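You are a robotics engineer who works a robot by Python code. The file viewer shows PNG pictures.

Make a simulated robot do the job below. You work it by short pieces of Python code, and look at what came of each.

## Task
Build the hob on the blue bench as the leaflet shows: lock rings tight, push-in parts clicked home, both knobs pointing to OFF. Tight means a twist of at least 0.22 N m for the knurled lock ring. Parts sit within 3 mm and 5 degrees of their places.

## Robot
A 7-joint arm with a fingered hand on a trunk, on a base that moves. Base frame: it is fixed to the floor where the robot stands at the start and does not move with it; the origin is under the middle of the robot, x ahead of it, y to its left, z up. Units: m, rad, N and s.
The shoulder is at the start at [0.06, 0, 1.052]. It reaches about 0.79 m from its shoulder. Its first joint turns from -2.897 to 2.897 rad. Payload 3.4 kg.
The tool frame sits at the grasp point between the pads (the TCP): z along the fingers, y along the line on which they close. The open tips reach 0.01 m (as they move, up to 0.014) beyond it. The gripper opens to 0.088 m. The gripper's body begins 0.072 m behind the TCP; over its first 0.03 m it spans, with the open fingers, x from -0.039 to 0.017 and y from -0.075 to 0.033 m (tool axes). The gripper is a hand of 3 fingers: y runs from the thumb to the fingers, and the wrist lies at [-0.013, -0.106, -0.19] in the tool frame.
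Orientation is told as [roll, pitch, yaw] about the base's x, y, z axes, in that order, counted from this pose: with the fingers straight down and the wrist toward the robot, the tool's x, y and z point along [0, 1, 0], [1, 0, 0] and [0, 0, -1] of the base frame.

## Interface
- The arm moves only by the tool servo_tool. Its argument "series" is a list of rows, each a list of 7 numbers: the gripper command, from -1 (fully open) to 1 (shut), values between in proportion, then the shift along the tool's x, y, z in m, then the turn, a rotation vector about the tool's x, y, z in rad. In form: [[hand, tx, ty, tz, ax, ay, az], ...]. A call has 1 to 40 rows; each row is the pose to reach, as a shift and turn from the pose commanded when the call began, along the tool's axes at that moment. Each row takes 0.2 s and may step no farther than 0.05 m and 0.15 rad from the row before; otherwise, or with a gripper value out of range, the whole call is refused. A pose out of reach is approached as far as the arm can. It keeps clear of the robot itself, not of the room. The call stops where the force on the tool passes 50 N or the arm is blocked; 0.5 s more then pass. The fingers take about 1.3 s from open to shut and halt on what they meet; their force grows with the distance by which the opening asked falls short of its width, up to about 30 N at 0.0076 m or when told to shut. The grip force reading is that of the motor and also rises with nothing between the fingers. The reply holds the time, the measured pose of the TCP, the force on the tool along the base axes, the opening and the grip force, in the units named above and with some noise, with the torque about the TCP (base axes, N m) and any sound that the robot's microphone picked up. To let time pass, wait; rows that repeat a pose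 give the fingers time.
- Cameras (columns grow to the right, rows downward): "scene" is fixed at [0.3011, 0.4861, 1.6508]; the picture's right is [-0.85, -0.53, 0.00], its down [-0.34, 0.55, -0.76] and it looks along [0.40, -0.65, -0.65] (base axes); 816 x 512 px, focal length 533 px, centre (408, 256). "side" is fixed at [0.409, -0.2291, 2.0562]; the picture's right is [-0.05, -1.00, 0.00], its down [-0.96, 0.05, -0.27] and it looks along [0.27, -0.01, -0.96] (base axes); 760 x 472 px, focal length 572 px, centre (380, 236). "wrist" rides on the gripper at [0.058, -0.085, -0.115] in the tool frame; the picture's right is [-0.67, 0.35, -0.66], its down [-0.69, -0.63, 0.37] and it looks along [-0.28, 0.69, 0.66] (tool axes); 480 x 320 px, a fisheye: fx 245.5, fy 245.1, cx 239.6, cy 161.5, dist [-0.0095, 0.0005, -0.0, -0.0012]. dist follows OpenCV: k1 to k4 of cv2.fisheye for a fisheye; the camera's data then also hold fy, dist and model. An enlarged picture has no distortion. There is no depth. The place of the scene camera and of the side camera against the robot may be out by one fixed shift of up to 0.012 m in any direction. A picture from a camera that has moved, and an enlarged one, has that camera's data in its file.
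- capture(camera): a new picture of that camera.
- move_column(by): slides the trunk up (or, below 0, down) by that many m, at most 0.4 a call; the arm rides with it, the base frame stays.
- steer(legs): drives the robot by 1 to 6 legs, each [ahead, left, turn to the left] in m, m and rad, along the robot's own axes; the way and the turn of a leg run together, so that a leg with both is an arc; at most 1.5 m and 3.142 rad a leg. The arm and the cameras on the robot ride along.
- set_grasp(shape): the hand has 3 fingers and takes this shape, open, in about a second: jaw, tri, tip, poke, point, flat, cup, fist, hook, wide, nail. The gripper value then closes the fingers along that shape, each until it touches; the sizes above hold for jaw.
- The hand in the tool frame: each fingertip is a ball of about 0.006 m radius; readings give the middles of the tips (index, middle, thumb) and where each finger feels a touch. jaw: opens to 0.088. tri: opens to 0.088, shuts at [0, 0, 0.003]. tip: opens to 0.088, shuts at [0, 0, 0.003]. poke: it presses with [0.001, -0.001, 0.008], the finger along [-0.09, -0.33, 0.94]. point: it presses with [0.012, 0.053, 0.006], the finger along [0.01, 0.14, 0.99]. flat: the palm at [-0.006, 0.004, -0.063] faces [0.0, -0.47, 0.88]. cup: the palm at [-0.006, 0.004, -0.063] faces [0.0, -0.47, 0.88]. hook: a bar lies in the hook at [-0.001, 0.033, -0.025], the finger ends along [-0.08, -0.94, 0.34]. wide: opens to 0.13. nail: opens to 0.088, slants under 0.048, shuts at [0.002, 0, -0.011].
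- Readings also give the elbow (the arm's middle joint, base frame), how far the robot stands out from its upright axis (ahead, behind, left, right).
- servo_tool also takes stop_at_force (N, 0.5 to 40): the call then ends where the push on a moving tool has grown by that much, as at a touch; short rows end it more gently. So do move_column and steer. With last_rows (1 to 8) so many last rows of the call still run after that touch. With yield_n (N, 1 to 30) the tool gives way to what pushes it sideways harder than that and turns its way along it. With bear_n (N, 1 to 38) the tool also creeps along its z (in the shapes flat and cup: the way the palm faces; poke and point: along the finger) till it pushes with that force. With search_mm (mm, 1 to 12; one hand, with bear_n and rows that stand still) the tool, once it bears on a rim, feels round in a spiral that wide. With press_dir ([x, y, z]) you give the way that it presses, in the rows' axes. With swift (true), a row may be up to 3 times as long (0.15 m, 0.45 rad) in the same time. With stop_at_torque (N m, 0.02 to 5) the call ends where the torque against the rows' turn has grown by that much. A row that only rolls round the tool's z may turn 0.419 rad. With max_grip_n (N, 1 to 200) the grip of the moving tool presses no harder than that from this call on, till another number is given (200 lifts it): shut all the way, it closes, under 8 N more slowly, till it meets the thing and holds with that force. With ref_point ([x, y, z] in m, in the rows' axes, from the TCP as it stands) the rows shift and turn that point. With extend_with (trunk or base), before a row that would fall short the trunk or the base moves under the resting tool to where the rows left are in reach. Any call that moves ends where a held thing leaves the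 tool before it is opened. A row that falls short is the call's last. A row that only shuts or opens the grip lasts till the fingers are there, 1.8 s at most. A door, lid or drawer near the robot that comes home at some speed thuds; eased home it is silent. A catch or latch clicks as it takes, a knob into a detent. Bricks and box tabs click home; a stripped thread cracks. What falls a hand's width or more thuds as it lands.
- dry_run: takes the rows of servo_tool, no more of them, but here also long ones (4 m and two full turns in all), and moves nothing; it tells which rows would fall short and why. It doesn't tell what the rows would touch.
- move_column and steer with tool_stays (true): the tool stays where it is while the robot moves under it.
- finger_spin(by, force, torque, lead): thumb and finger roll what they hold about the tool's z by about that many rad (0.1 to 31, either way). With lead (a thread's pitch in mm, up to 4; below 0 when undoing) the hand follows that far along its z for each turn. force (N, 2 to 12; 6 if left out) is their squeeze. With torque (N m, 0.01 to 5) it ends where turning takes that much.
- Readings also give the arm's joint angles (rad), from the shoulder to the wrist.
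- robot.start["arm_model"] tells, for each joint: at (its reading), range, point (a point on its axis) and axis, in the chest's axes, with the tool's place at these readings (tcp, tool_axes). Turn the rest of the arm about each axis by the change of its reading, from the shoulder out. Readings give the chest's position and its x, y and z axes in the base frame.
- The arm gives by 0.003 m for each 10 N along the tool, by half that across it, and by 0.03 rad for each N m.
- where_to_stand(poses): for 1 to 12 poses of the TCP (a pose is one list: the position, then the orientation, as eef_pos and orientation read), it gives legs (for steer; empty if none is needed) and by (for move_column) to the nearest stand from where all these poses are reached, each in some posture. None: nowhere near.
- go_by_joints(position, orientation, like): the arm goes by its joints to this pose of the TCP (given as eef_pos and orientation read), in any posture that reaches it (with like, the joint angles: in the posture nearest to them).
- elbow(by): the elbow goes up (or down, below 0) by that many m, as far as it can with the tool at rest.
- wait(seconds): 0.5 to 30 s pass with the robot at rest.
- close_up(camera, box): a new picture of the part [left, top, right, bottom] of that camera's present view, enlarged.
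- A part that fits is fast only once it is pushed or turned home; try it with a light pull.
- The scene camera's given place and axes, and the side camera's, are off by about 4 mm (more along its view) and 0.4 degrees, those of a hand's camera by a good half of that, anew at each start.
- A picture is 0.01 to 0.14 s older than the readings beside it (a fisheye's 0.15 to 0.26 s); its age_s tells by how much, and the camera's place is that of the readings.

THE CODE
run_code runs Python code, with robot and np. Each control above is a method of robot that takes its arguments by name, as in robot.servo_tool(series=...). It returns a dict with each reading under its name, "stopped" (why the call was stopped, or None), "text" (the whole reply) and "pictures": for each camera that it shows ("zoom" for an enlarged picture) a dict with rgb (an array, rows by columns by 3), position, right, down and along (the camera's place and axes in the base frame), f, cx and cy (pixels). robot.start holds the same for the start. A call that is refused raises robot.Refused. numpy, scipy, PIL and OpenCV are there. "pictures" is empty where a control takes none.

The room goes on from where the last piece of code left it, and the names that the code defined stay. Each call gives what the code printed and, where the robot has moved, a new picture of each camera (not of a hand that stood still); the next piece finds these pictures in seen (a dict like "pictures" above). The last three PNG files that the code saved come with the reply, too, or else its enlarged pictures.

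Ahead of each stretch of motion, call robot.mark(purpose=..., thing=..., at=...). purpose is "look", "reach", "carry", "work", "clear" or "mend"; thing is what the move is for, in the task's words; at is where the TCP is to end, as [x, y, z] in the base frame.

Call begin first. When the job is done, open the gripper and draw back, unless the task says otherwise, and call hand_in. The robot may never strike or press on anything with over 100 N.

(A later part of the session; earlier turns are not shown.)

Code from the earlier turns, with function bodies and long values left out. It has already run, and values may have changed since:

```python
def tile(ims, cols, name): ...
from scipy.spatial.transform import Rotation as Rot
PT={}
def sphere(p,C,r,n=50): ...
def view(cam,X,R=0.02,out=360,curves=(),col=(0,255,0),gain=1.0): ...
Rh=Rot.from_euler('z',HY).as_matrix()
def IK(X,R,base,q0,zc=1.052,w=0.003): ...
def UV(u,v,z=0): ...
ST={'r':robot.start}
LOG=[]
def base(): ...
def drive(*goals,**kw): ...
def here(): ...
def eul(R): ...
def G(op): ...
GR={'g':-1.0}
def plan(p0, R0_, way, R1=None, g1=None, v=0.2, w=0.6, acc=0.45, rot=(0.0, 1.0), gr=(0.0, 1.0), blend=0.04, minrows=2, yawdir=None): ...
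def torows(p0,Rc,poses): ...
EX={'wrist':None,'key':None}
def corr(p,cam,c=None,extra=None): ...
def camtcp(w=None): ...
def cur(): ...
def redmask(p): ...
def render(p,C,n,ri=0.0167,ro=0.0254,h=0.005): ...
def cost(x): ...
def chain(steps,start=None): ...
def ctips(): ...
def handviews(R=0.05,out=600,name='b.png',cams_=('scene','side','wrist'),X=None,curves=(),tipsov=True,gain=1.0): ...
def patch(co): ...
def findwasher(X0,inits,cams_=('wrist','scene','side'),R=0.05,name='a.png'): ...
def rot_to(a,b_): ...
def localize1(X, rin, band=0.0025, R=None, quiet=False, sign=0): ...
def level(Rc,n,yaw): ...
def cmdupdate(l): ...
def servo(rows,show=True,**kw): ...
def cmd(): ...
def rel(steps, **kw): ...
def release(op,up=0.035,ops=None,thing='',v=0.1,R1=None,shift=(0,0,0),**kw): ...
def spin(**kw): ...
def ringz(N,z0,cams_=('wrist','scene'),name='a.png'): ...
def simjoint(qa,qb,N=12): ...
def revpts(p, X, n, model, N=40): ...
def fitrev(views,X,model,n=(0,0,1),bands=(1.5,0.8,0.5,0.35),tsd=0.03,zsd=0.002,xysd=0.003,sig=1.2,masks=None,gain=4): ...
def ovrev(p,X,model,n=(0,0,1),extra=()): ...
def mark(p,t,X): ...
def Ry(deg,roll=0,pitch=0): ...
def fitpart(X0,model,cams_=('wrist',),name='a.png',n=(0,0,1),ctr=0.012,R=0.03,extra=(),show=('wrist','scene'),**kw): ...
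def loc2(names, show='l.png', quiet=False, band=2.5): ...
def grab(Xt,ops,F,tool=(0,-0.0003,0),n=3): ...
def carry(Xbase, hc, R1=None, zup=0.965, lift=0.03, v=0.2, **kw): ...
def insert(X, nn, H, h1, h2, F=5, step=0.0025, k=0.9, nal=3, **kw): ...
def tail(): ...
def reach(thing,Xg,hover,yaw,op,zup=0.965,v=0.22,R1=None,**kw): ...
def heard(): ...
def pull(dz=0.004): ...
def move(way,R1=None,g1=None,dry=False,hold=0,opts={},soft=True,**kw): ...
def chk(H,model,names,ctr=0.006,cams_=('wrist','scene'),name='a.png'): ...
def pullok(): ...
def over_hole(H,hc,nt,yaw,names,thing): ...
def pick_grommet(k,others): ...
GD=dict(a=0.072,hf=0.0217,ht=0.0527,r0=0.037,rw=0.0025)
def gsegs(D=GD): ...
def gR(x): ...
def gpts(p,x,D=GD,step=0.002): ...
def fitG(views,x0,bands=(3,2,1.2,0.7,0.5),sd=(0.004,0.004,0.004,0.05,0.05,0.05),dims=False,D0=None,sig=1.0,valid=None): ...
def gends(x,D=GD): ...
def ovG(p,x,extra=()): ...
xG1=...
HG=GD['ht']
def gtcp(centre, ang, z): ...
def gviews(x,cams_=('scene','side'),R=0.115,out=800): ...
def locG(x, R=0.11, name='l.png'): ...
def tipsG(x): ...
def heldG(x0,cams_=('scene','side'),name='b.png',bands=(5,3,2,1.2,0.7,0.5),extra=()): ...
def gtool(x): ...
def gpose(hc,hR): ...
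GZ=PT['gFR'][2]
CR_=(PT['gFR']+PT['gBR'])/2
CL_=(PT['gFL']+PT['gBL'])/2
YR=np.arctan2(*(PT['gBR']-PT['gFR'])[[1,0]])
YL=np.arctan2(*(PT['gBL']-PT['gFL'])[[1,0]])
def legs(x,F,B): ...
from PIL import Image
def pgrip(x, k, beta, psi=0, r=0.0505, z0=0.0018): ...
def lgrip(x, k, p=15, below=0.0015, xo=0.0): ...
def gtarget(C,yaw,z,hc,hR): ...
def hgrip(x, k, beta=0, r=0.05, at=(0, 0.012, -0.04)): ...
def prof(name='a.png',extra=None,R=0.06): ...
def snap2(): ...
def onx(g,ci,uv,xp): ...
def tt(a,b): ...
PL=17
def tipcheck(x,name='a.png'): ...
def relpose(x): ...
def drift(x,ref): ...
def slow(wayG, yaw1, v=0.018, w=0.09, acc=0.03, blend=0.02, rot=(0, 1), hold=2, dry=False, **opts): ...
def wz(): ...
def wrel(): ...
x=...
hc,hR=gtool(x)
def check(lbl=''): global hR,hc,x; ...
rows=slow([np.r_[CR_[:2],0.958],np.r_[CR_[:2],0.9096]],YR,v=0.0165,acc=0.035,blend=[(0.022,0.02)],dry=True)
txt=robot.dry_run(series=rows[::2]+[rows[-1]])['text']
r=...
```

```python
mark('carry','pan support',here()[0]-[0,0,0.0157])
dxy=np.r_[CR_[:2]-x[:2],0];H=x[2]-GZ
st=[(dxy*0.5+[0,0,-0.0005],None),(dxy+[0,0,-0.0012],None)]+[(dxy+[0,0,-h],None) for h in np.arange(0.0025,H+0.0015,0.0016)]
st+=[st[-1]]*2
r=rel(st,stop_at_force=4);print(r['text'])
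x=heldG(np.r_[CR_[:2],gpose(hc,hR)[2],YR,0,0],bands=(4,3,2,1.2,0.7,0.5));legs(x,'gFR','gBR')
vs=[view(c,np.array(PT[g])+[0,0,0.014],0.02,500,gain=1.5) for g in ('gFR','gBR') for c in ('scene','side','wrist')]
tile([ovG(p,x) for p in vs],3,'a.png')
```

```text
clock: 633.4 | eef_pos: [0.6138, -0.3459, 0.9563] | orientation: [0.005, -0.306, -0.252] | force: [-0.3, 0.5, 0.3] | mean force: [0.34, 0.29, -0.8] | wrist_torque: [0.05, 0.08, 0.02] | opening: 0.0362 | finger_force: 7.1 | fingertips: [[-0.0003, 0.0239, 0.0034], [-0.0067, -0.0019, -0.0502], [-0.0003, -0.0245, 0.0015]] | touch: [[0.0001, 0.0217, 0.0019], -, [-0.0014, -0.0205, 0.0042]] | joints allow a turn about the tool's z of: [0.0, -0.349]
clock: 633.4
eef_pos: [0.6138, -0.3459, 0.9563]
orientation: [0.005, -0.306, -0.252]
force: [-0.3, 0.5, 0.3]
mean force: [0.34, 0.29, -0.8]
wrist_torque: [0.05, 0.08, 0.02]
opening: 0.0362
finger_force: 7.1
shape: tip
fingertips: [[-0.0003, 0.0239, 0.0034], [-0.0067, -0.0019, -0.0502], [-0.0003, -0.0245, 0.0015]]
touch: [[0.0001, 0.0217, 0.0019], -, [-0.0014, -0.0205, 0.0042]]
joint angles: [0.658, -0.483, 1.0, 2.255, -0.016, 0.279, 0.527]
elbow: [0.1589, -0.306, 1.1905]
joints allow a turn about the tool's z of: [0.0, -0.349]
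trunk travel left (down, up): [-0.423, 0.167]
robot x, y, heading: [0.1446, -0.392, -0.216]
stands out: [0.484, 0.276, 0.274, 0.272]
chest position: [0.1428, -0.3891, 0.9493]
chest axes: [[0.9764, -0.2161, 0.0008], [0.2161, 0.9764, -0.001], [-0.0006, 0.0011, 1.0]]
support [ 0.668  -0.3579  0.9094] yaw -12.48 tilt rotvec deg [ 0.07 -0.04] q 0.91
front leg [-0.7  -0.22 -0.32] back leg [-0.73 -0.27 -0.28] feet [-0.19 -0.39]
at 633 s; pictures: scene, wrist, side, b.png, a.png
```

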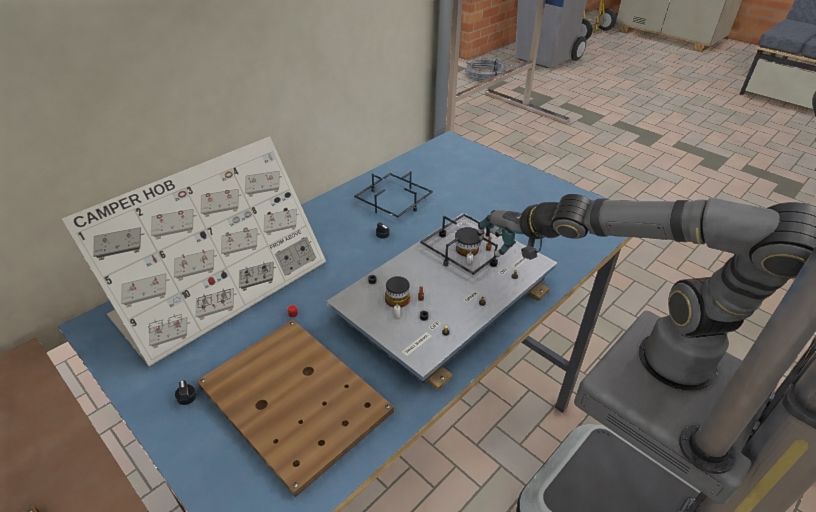

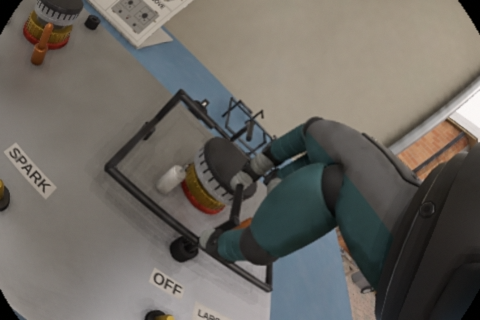

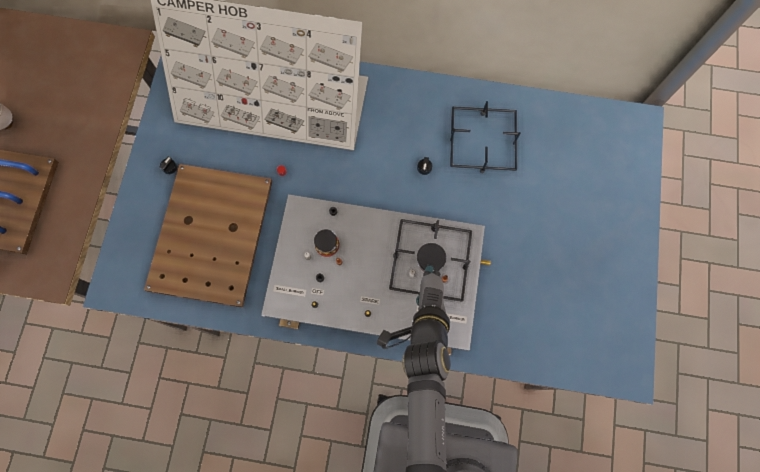

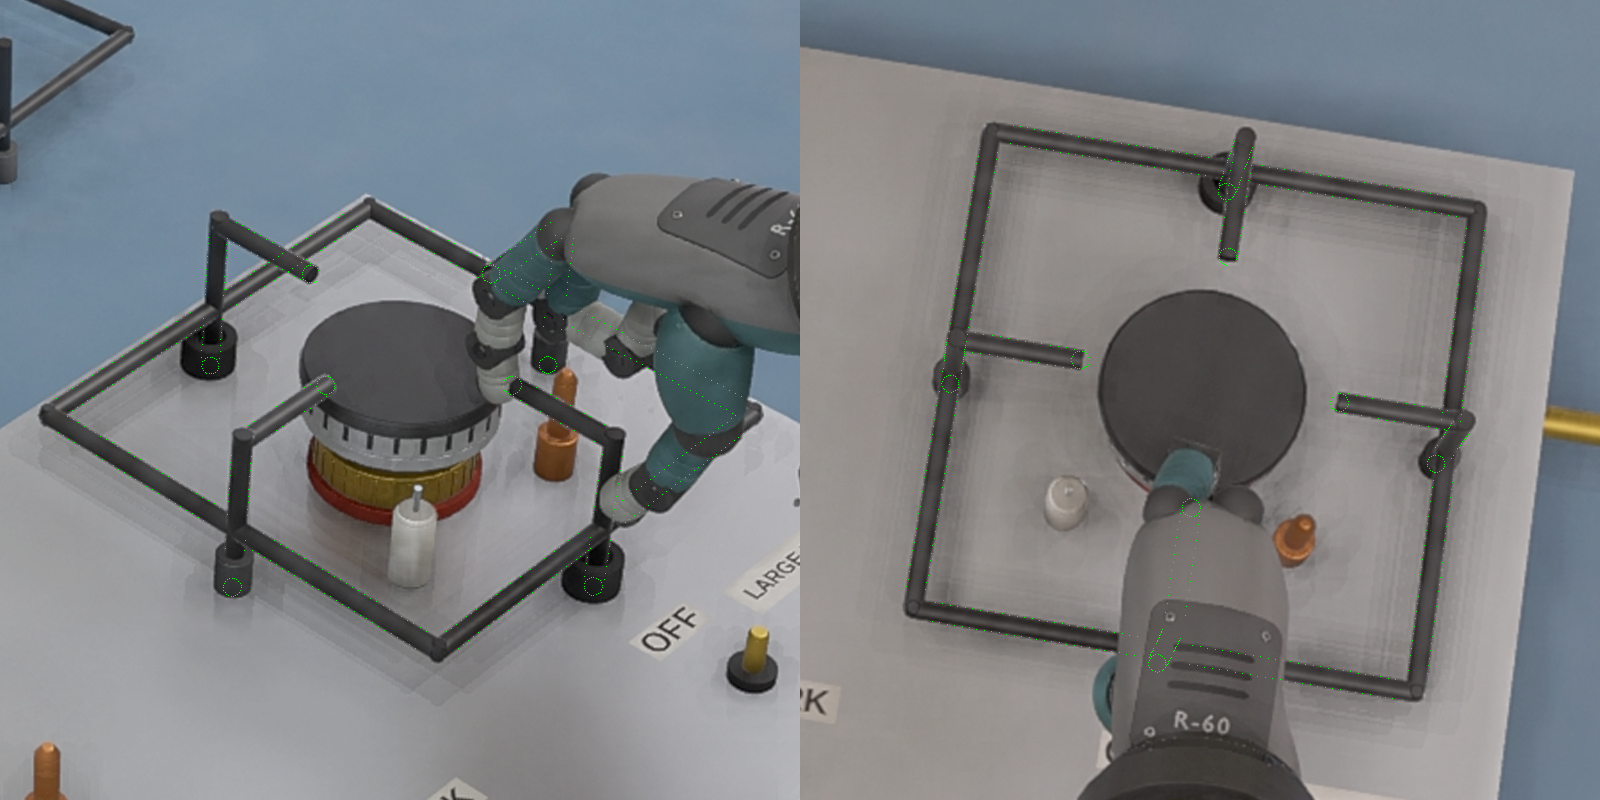

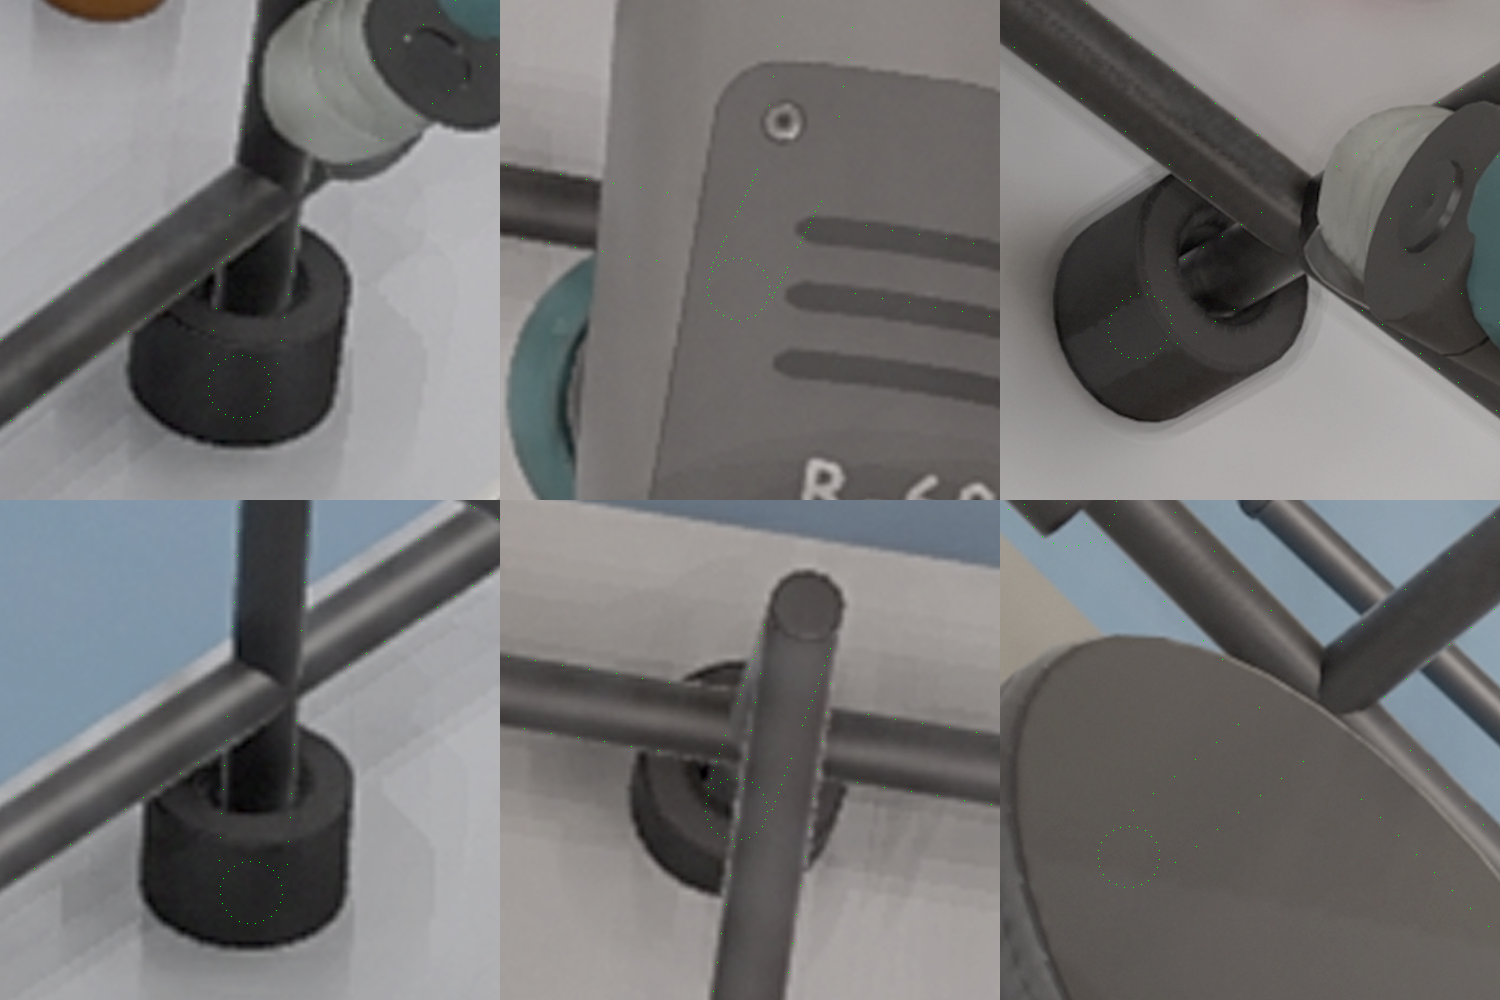

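```python
xR=np.r_[x[:2],x[2],x[3],0,0];Rg=gR(xR)
p0,Rc=cmd();tipT=np.array([-0.0003,-0.0305,0.0025])
top=xR[:3]+Rg@np.array([-GD['a']+0.0008,0,HG+0.0027])
Xpress=top+[0,0,0.0062]-Rc@tipT
mark('work','pan support',Xpress)
poses=[(p0,Rc,G(0.049))];GR['g']=G(0.049)
poses+=plan(p0,Rc,[p0+[0,0,0.024],Xpress+[0,0,0.005]],None,None,v=0.07,blend=0.012)
poses+=[poses[-1]]
print(robot.dry_run(series=torows(p0,Rc,poses))['text'][:60])
r=servo(torows(p0,Rc,poses))
locG(xR,name=None);T_=ctips();d=top-T_[2];print('thumb to post top',np.round(d*1e3,2))
tile([ovG(view(c,top,0.03,520,gain=1.4),xR) for c in ('scene','side','wrist')],3,'a.png')
```

```text
every row is in reach
fingertips at the last pose, as now be
clock: 636.1 | eef_pos: [0.6264, -0.3491, 0.9877] | orientation: [0.003, -0.306, -0.252] | force: [0.0, 0.0, -0.8] | wrist_torque: [-0.01, 0.02, -0.02] | opening: 0.0485 | finger_force: 0.1 | fingertips: [[-0.0003, 0.0299, 0.0034], [-0.007, -0.0028, -0.0399], [0.0001, -0.0317, 0.002]] | joints allow a turn about the tool's z of: [0.0, -3.491]
support fit q 0.83 corr [ 0.71  0.92  0.98 -1.77 -1.55 -0.58]
thumb to post top [  0.71  -0.21 -10.26]
at 636 s; pictures: scene, wrist, side, a.png
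```

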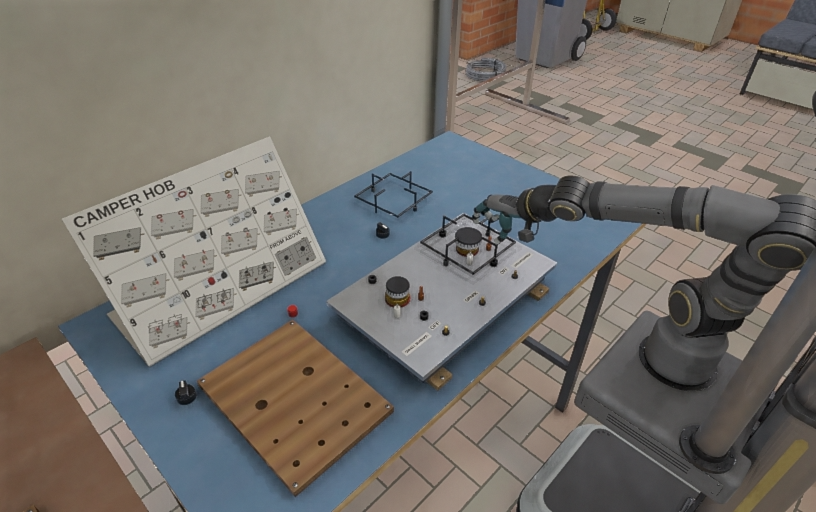

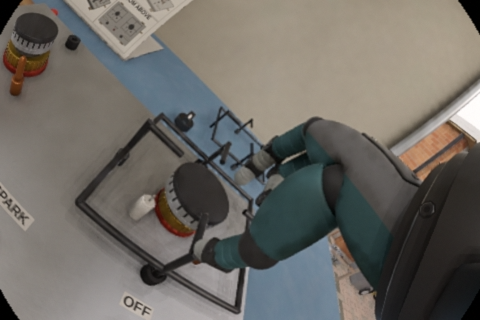

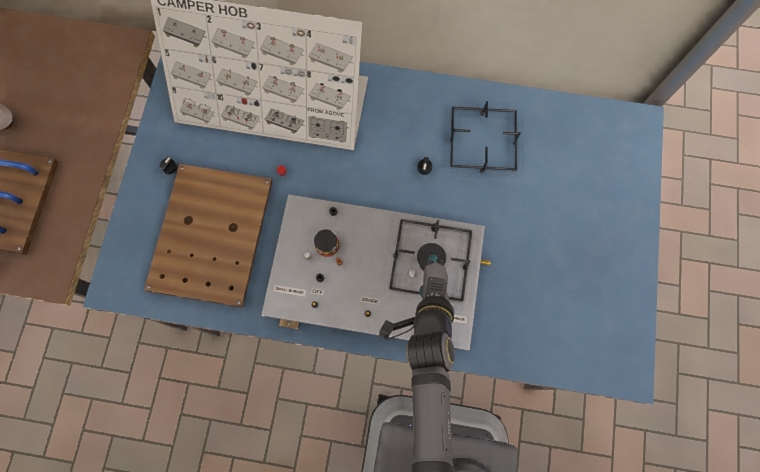

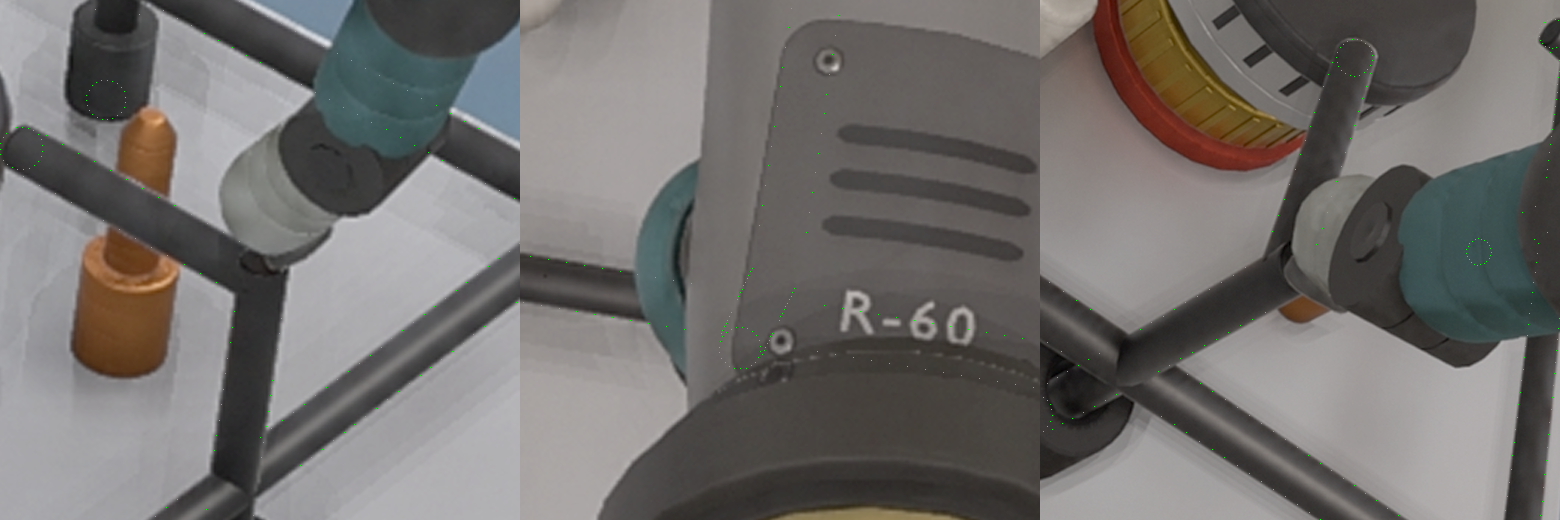

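```python
dd=np.r_[d[:2],0]+Rg[:,0]*0.003
st=[(dd+[0,0,-0.002],None)]+[(dd+[0,0,-h],None) for h in np.arange(0.004,0.0141,0.002)]
r=rel(st,stop_at_force=8);print([l for l in r['text'].split('\n') if l.startswith('heard')])
x=heldG(xR,name=None,bands=(2,1.2,0.7,0.5));legs(x,'gFR','gBR')
tile([ovG(view(c,top,0.03,520,gain=1.4),x) for c in ('scene','wrist')],2,'a.png')
```

```text
clock: 637.7 | eef_pos: [0.6296, -0.351, 0.9833] | orientation: [0.005, -0.304, -0.254] | force: [-0.6, -0.1, 0.8] | wrist_torque: [0.0, 0.01, 0.03] | opening: 0.0475 | finger_force: 0.1 | fingertips: [[-0.0003, 0.0299, 0.0034], [-0.007, -0.0028, -0.0399], [-0.0005, -0.0298, 0.0025]] | touch: [-, -, [0.0009, -0.0337, 0.0088]] | joints allow a turn about the tool's z of: [0.0, -3.491] | stopped in row 5: the force on the tool changed by as much as was asked; the commanded pose now lies on the row's line, as far along as the tool got
[]
support [ 0.6682 -0.3581  0.9093] yaw -12.48 tilt rotvec deg [ 0.08 -0.05] q 0.9
front leg [-0.47 -0.38 -0.4 ] back leg [-0.5  -0.43 -0.36] feet [-0.25 -0.49]
at 638 s; pictures: scene, wrist, side, a.png
```

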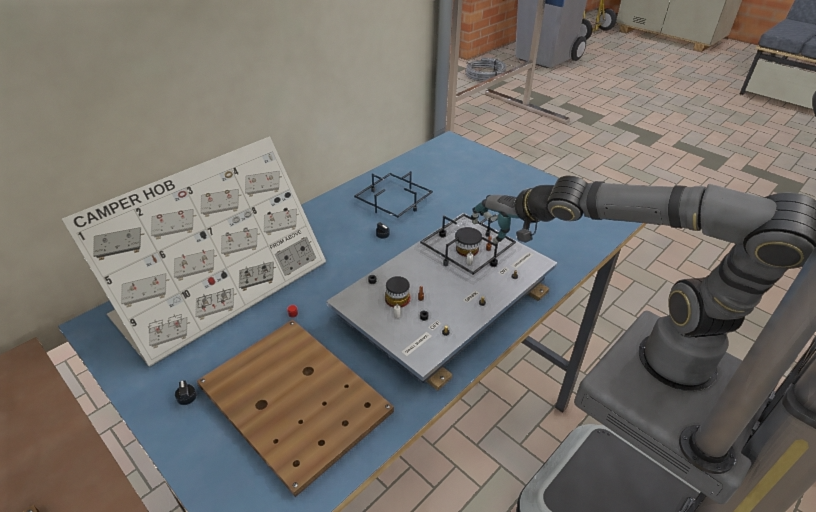

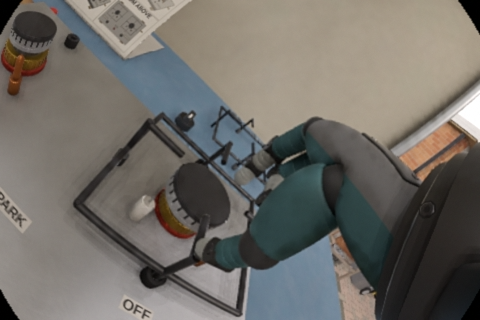

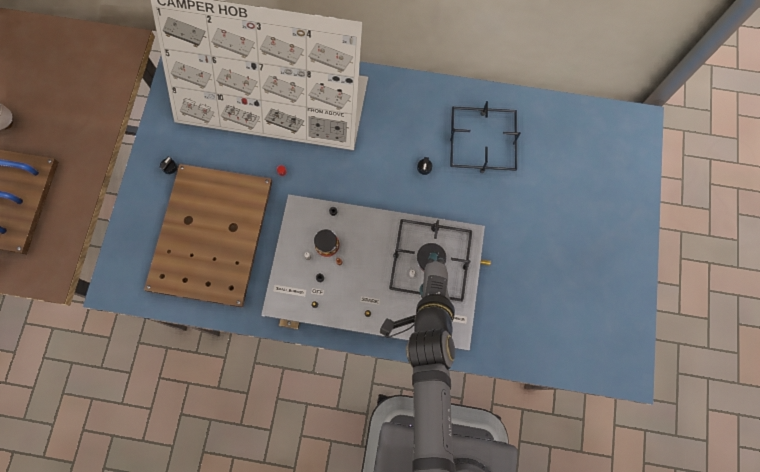

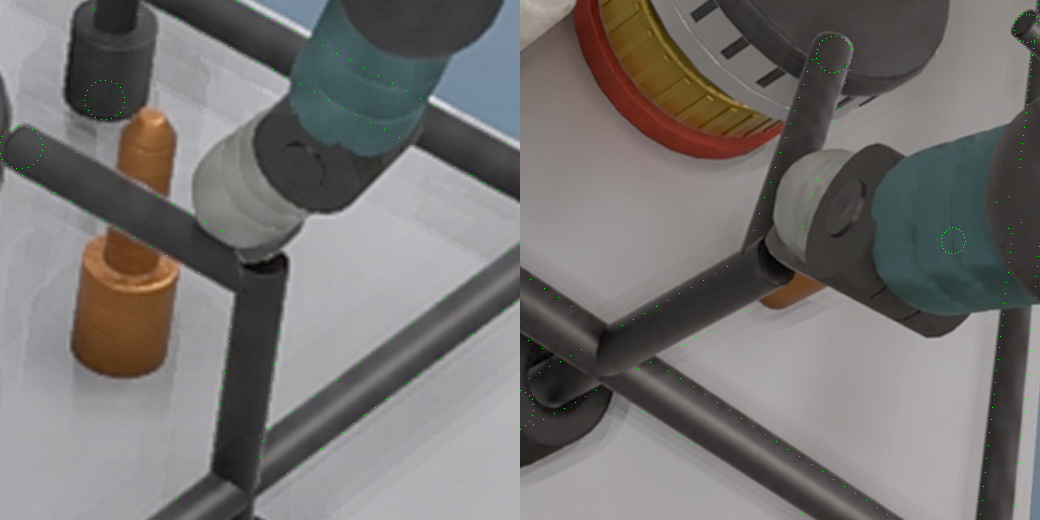

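```python
x=heldG(xG1,name=None,bands=(2,1.2,0.7,0.5));xG1=np.r_[x[:2],0.8492,x[3],0,0]
Xg,Rg_=lgrip(xG1,-1,p=PL,below=0.0018,xo=0.0004);print(Xg,eul(Rg_))
b0=base();goal=(0.29,-0.26);sh=np.r_[UV(*goal)[:2]-b0[:2],0];print(sh)
mark('reach','second pan support',Xg)
p0,Rc=cmd();Xa=Xg+[0,0,0.075]-sh
way=[p0+[0,0,0.032],np.r_[p0[:2]+(Xa-p0)[:2]*0.55,1.018],Xa]
kw=dict(R1=Rg_,g1=G(0.056),v=0.22,rot=(0.1,0.9),blend=[(0.02,0.04),0.06])
rows=move(way,dry=True,**kw)
```

```text
support [ 0.958  -0.5056  0.8493] yaw 83.69 tilt rotvec deg [ 0.01 -0.03] q 0.91
[ 0.9022 -0.4998  0.895 ] [ 0.     -0.2967 -0.1101]
[0.0834 0.0762 0.    ]
12 every row is in reach
at 638 s; pictures: scene, wrist, side, 3078_zoom.png, 3079_zoom.png
```

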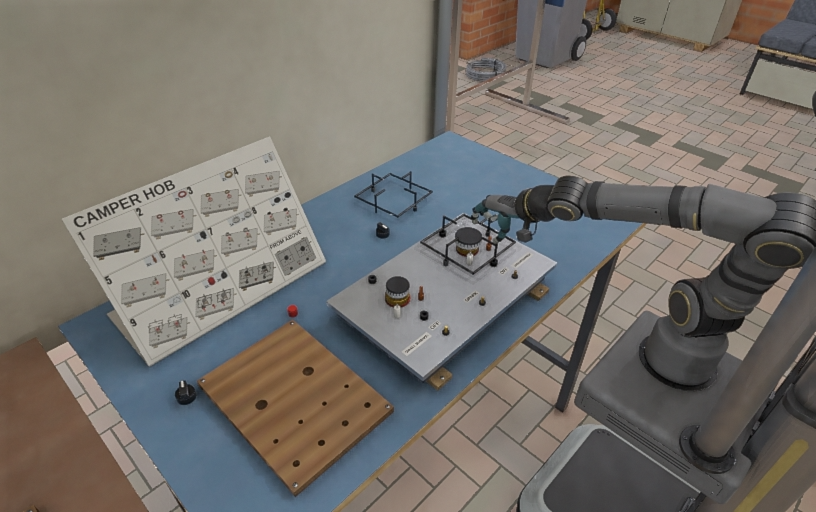

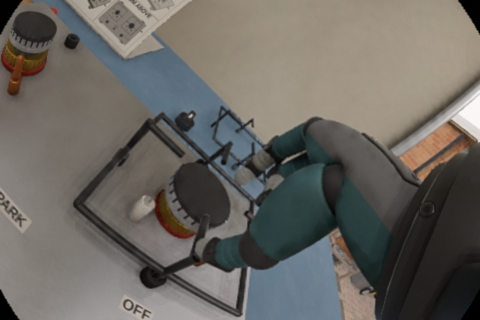

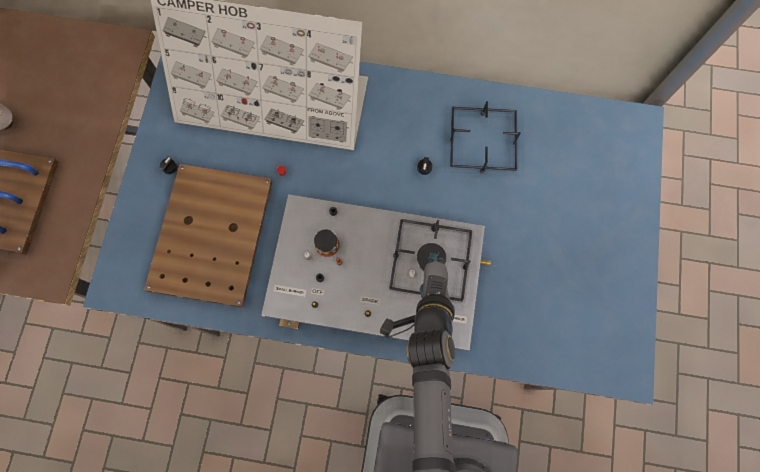

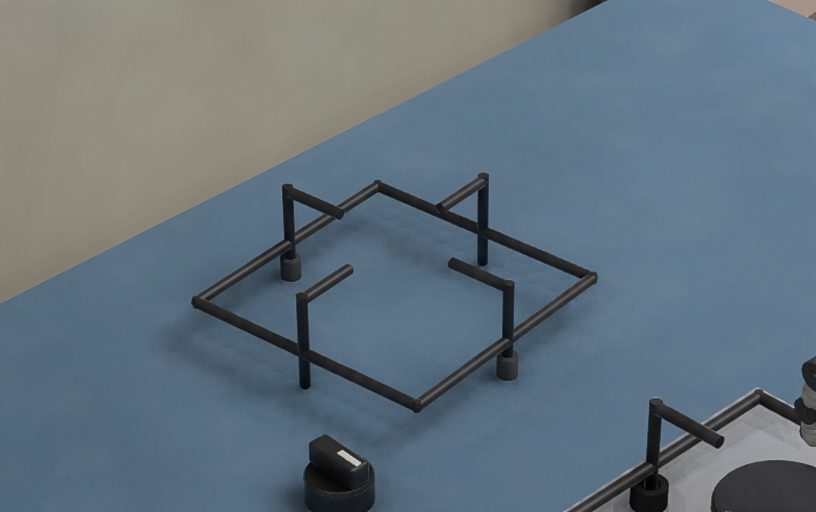

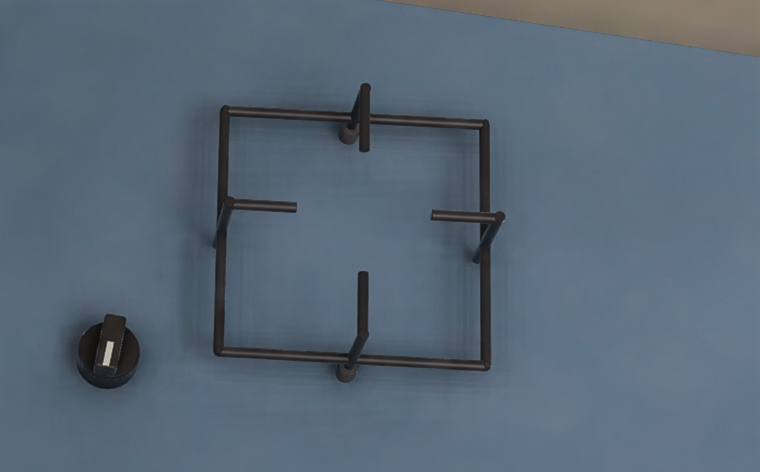

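```python
r=move(way,**kw)
r=drive(goal);LOG[-1]['reset']=True;cmdupdate(LOG[-1])
Xh=Xg+[0,0,0.017]
r=move([Xh],R1=Rg_,v=0.08,hold=2)
locG(xG1,name=None);T_=ctips();tipsG(xG1)
pc,Rc=cur();print('to go',np.round(Rc.T@(Xg-pc)*1e3,2),np.degrees(Rot.from_matrix(Rg_@Rc.T).as_rotvec()).round(2));print(ST['r']['joint angles'])
vs=[view(c,Xg+[0,0,0.008],0.045,520,gain=1.4) for c in ('scene','side','wrist')]
tile([ovG(p,xG1,[sphere(p,t,0.006,40) for t in T_]) for p in vs],3,'a.png')
```

```text
clock: 641.1 | eef_pos: [0.8185, -0.5763, 0.9708] | orientation: [-0.001, -0.297, -0.11] | force: [0.5, -1.0, -0.1] | wrist_torque: [0.03, -0.04, -0.02] | opening: 0.0547 | finger_force: 0.0 | fingertips: [[0.0007, 0.0328, 0.0033], [-0.007, -0.0028, -0.0399], [-0.0001, -0.0352, 0.002]] | joints allow a turn about the tool's z of: [1.222, -0.698]
clock: 642.5 | eef_pos: [0.901, -0.5005, 0.9711] | orientation: [-0.001, -0.297, -0.109] | force: [0.6, 0.0, 0.5] | wrist_torque: [0.01, -0.03, 0.01] | opening: 0.0547 | finger_force: 0.0 | fingertips: [[0.0007, 0.0328, 0.0033], [-0.007, -0.0028, -0.0399], [-0.0001, -0.0352, 0.002]]
base uv [ 0.2891 -0.2599] heading off -0.0024752754617412553
clock: 644.4 | eef_pos: [0.9026, -0.5002, 0.912] | orientation: [-0.001, -0.297, -0.109] | force: [0.0, -0.2, -0.4] | mean force: [-0.25, 0.18, -0.24] | wrist_torque: [0.02, -0.02, -0.01] | opening: 0.0547 | finger_force: 0.0 | fingertips: [[0.0007, 0.0328, 0.0033], [-0.007, -0.0028, -0.0399], [-0.0001, -0.0352, 0.002]] | joints allow a turn about the tool's z of: [1.396, -0.873]
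support fit q 0.8 corr [-0.13 -0.58  0.3  -0.64 -2.66 -1.49]
tips in the support frame (mm) [[0.3, 23.4, 69.1], [-0.6, 88.9, 50.6]] bar height 52.5
to go [ 0.09 -5.27 16.09] [ 0.12 -0.15 -0.08]
[0.611, 0.791, 0.787, 1.26, -0.675, 0.367, 0.148]
at 644 s; pictures: scene, wrist, side, a.png
```

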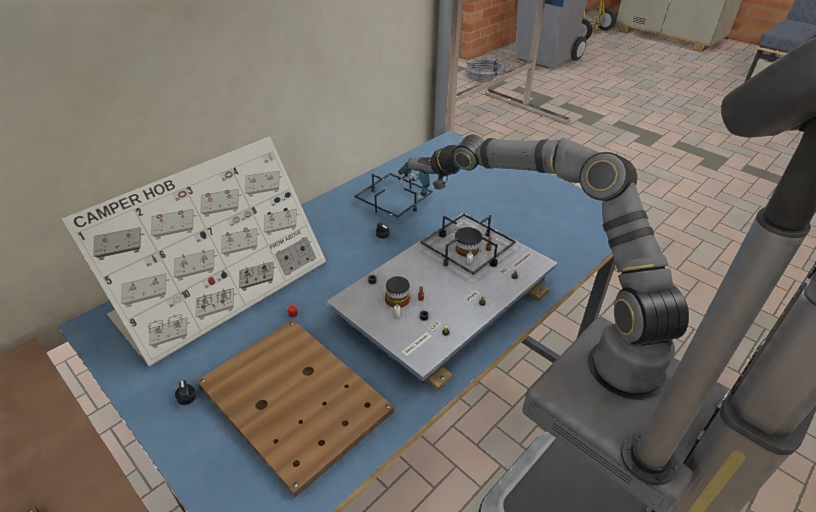

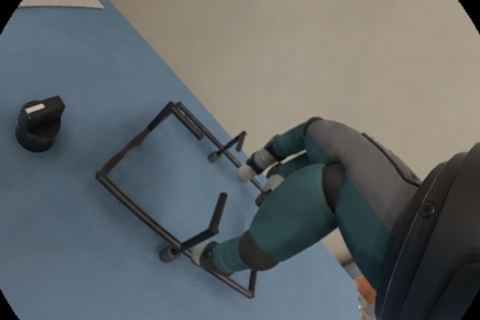

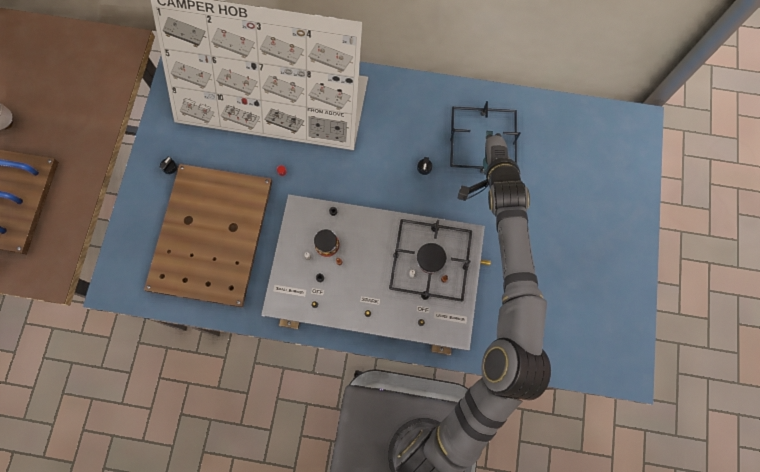

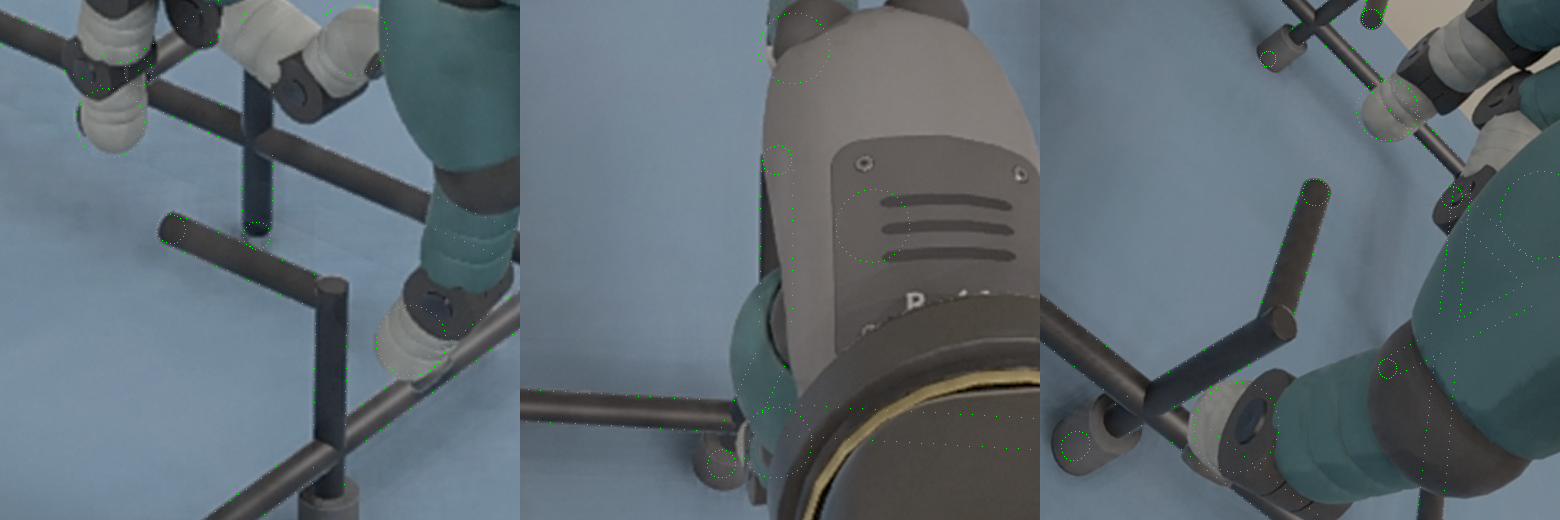

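```python
b=base();print(ST['r']['elbow'],ST['r']['chest position'])
A=xG1[:3];Cc=np.r_[CL_[:2],0.958]
def gpath(s):
    c=A+(Cc-A)*s;c[2]=min(0.958,0.862+s*0.45);yw=xG1[3]-np.pi/2+(YL+np.pi/2-(xG1[3]-np.pi/2))*np.clip((s-0.15)/0.8,0,1)
    return lgrip(np.r_[c,yw,0,0],0,PL+2)
seq=[lgrip(xG1,-1,PL)]+[gpath(s) for s in np.linspace(0,1,15)]+[lgrip(np.r_[CL_[:2],z,YL,0,0],1,PL+2) for z in (0.93,0.9096)]
for zc,q in ((0.95,np.array(ST['r']['joint angles'])),(0.95,np.array([0.1,0.6,0,1.3,0,0.45,0])),(0.90,np.array(ST['r']['joint angles']))):
    print(zc)
    for i,(X,R) in enumerate(seq):
        q,e1,e2=IK(X,R,b,q,zc=zc)
        if i%2==0 or i==len(seq)-1: print('  ',np.round(q,2).tolist(),round(e1*1e3,1))
p0,Rc=cmd();print(robot.dry_run(series=torows(p0,Rc,[(X,R,0.0) for X,R in seq]))['text'][:300])
```

```text
[0.4374, -0.46, 1.1148] [0.226, -0.3145, 0.9503]
0.95
   [0.6, 0.79, 0.75, 1.3, -0.69, 0.31, 0.18] 0.0
   [0.64, 0.62, 0.78, 1.43, -0.65, 0.3, 0.24] 0.0
   [0.88, 0.5, 1.1, 1.52, -0.49, 0.42, 0.06] 0.0
   [1.14, 0.64, 1.45, 1.63, -0.44, 0.49, -0.24] 0.0
   [1.2, 0.8, 1.63, 1.68, -0.42, 0.61, -0.46] 0.0
   [1.16, 0.93, 1.72, 1.67, -0.4, 0.76, -0.64] 0.0
   [1.05, 1.02, 1.76, 1.64, -0.38, 0.91, -0.78] 0.0
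   [0.9, 1.08, 1.77, 1.58, -0.36, 1.06, -0.9] 0.0
   [0.91, 1.11, 1.75, 1.7, -0.37, 0.97, -0.91] 0.0
   [0.91, 1.14, 1.72, 1.74, -0.39, 0.93, -0.93] 0.0
0.95
   [0.37, 0.69, 0.37, 1.3, 0.04, 0.26, -0.34] 0.0
   [0.37, 0.53, 0.38, 1.43, 0.06, 0.25, -0.29] 0.0
   [0.48, 0.33, 0.52, 1.52, 0.21, 0.39, -0.44] 0.0
   [0.78, 0.29, 0.82, 1.63, 0.54, 0.5, -0.93] 0.0
   [0.93, 0.28, 0.97, 1.68, 0.7, 0.68, -1.22] 0.0
   [0.96, 0.31, 1.05, 1.67, 0.72, 0.85, -1.38] 0.0
   [0.91, 0.37, 1.1, 1.64, 0.67, 1.0, -1.46] 0.0
   [0.79, 0.45, 1.12, 1.58, 0.59, 1.12, -1.51] 0.0
   [0.8, 0.44, 1.15, 1.7, 0.62, 1.04, -1.58] 0.0
   [0.79, 0.47, 1.14, 1.74, 0.62, 1.0, -1.62] 0.0
0.9
   [0.63, 0.76, 0.84, 1.21, -0.64, 0.45, 0.12] 0.0
   [0.68, 0.61, 0.88, 1.32, -0.61, 0.45, 0.17] 0.0
   [0.87, 0.48, 1.13, 1.38, -0.44, 0.57, 0.01] 0.0
   [1.12, 0.58, 1.47, 1.49, -0.34, 0.62, -0.28] 0.0
   [1.18, 0.71, 1.65, 1.54, -0.31, 0.74, -0.49] 0.0
   [1.14, 0.83, 1.74, 1.54, -0.29, 0.87, -0.65] 0.0
   [1.03, 0.91, 1.77, 1.5, -0.27, 1.01, -0.79] 0.0
   [0.87, 0.97, 1.78, 1.43, -0.25, 1.15, -0.9] 0.0
   [0.89, 0.99, 1.78, 1.58, -0.26, 1.06, -0.91] 0.0
   [0.9, 1.02, 1.76, 1.63, -0.27, 1.01, -0.93] 0.0
every row is in reach
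fingertips at the last pose, as now bent (base frame): [[0.71, -0.169, 0.962], [0.707, -0.218, 0.991], [0.696, -0.232, 0.941]]
at 644 s; pictures: scene, wrist, side
```

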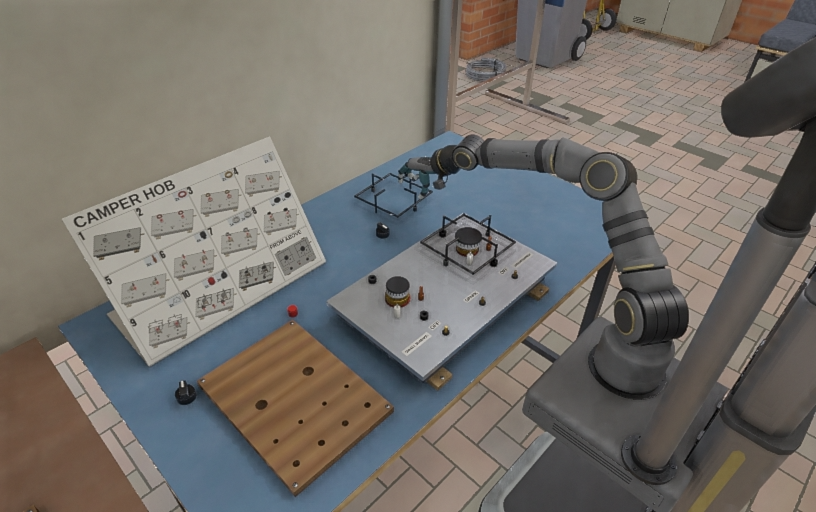

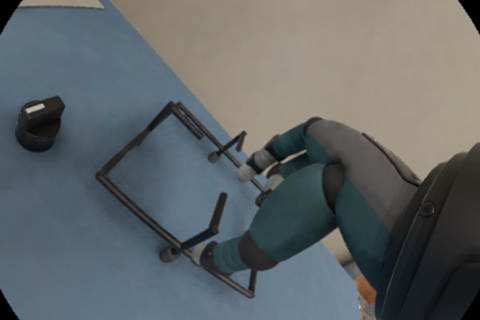

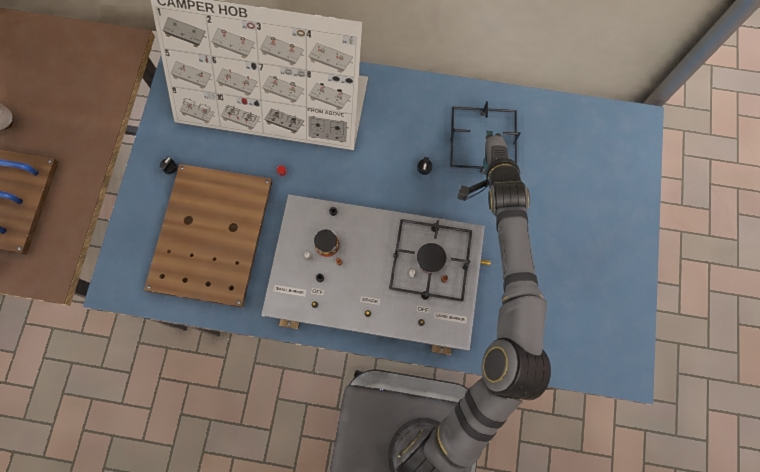

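```python
def tipcheck(x,name='a.png'):
    locG(x,name=None);T_=ctips();ims=[];pc,Rc=cur()
    Rg=gR(x);k=int(np.argmax([Rc[:,1]@(Rg@[np.cos(j*np.pi/2),np.sin(j*np.pi/2),0]) for j in range(4)]));Rk=Rg@Rot.from_euler('z',k*np.pi/2).as_matrix()
    print('tips (along, lateral, height) mm',np.round((T_[[0,2]]-x[:3])@Rk*1e3,1).tolist(),'bar',round(HG*1e3,1),'| tool origin lateral',round((pc-x[:3])@Rk[:,1]*1e3,2))
    for t in (T_[0],T_[2]):
        for c in ('scene','side','wrist'):
            p=view(c,t,0.016,500,gain=1.4);t0=t-Rk[:,1]*((t-x[:3])@Rk[:,1]);ims.append(ovG(p,x,[sphere(p,t0,0.006,60)]))
    tile(ims,3,name)
Xg2=Xg+Rg_[:,1]*0.0005
pc,Rc=cur();d=Xg2-pc
r=rel([(d*[0.6,0.6,0.25],None),(d*[1,1,0.65],None),(d*[1,1,0.92],G(0.053)),(d,G(0.0475)),(d,G(0.0475)),(d,G(0.0475))])
tipcheck(xG1)
```

```text
clock: 646.0 | eef_pos: [0.9015, -0.4983, 0.8945] | orientation: [-0.001, -0.297, -0.109] | force: [-0.6, 0.1, 0.1] | mean force: [0.24, -0.14, 0.47] | wrist_torque: [-0.01, -0.01, -0.03] | opening: 0.0462 | finger_force: 0.1 | fingertips: [[-0.0001, 0.0296, 0.004], [-0.0071, -0.0036, -0.0383], [-0.0002, -0.0306, 0.002]] | joints allow a turn about the tool's z of: [1.396, -0.873]
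support fit q 0.78 corr [-0.    1.13 -0.18 -0.26 -0.76  0.07]
tips (along, lateral, height) mm [[-26.8, 0.2, 49.8], [-85.0, -0.1, 34.3]] bar 52.5 | tool origin lateral 0.21
at 646 s; pictures: scene, wrist, side, a.png
```

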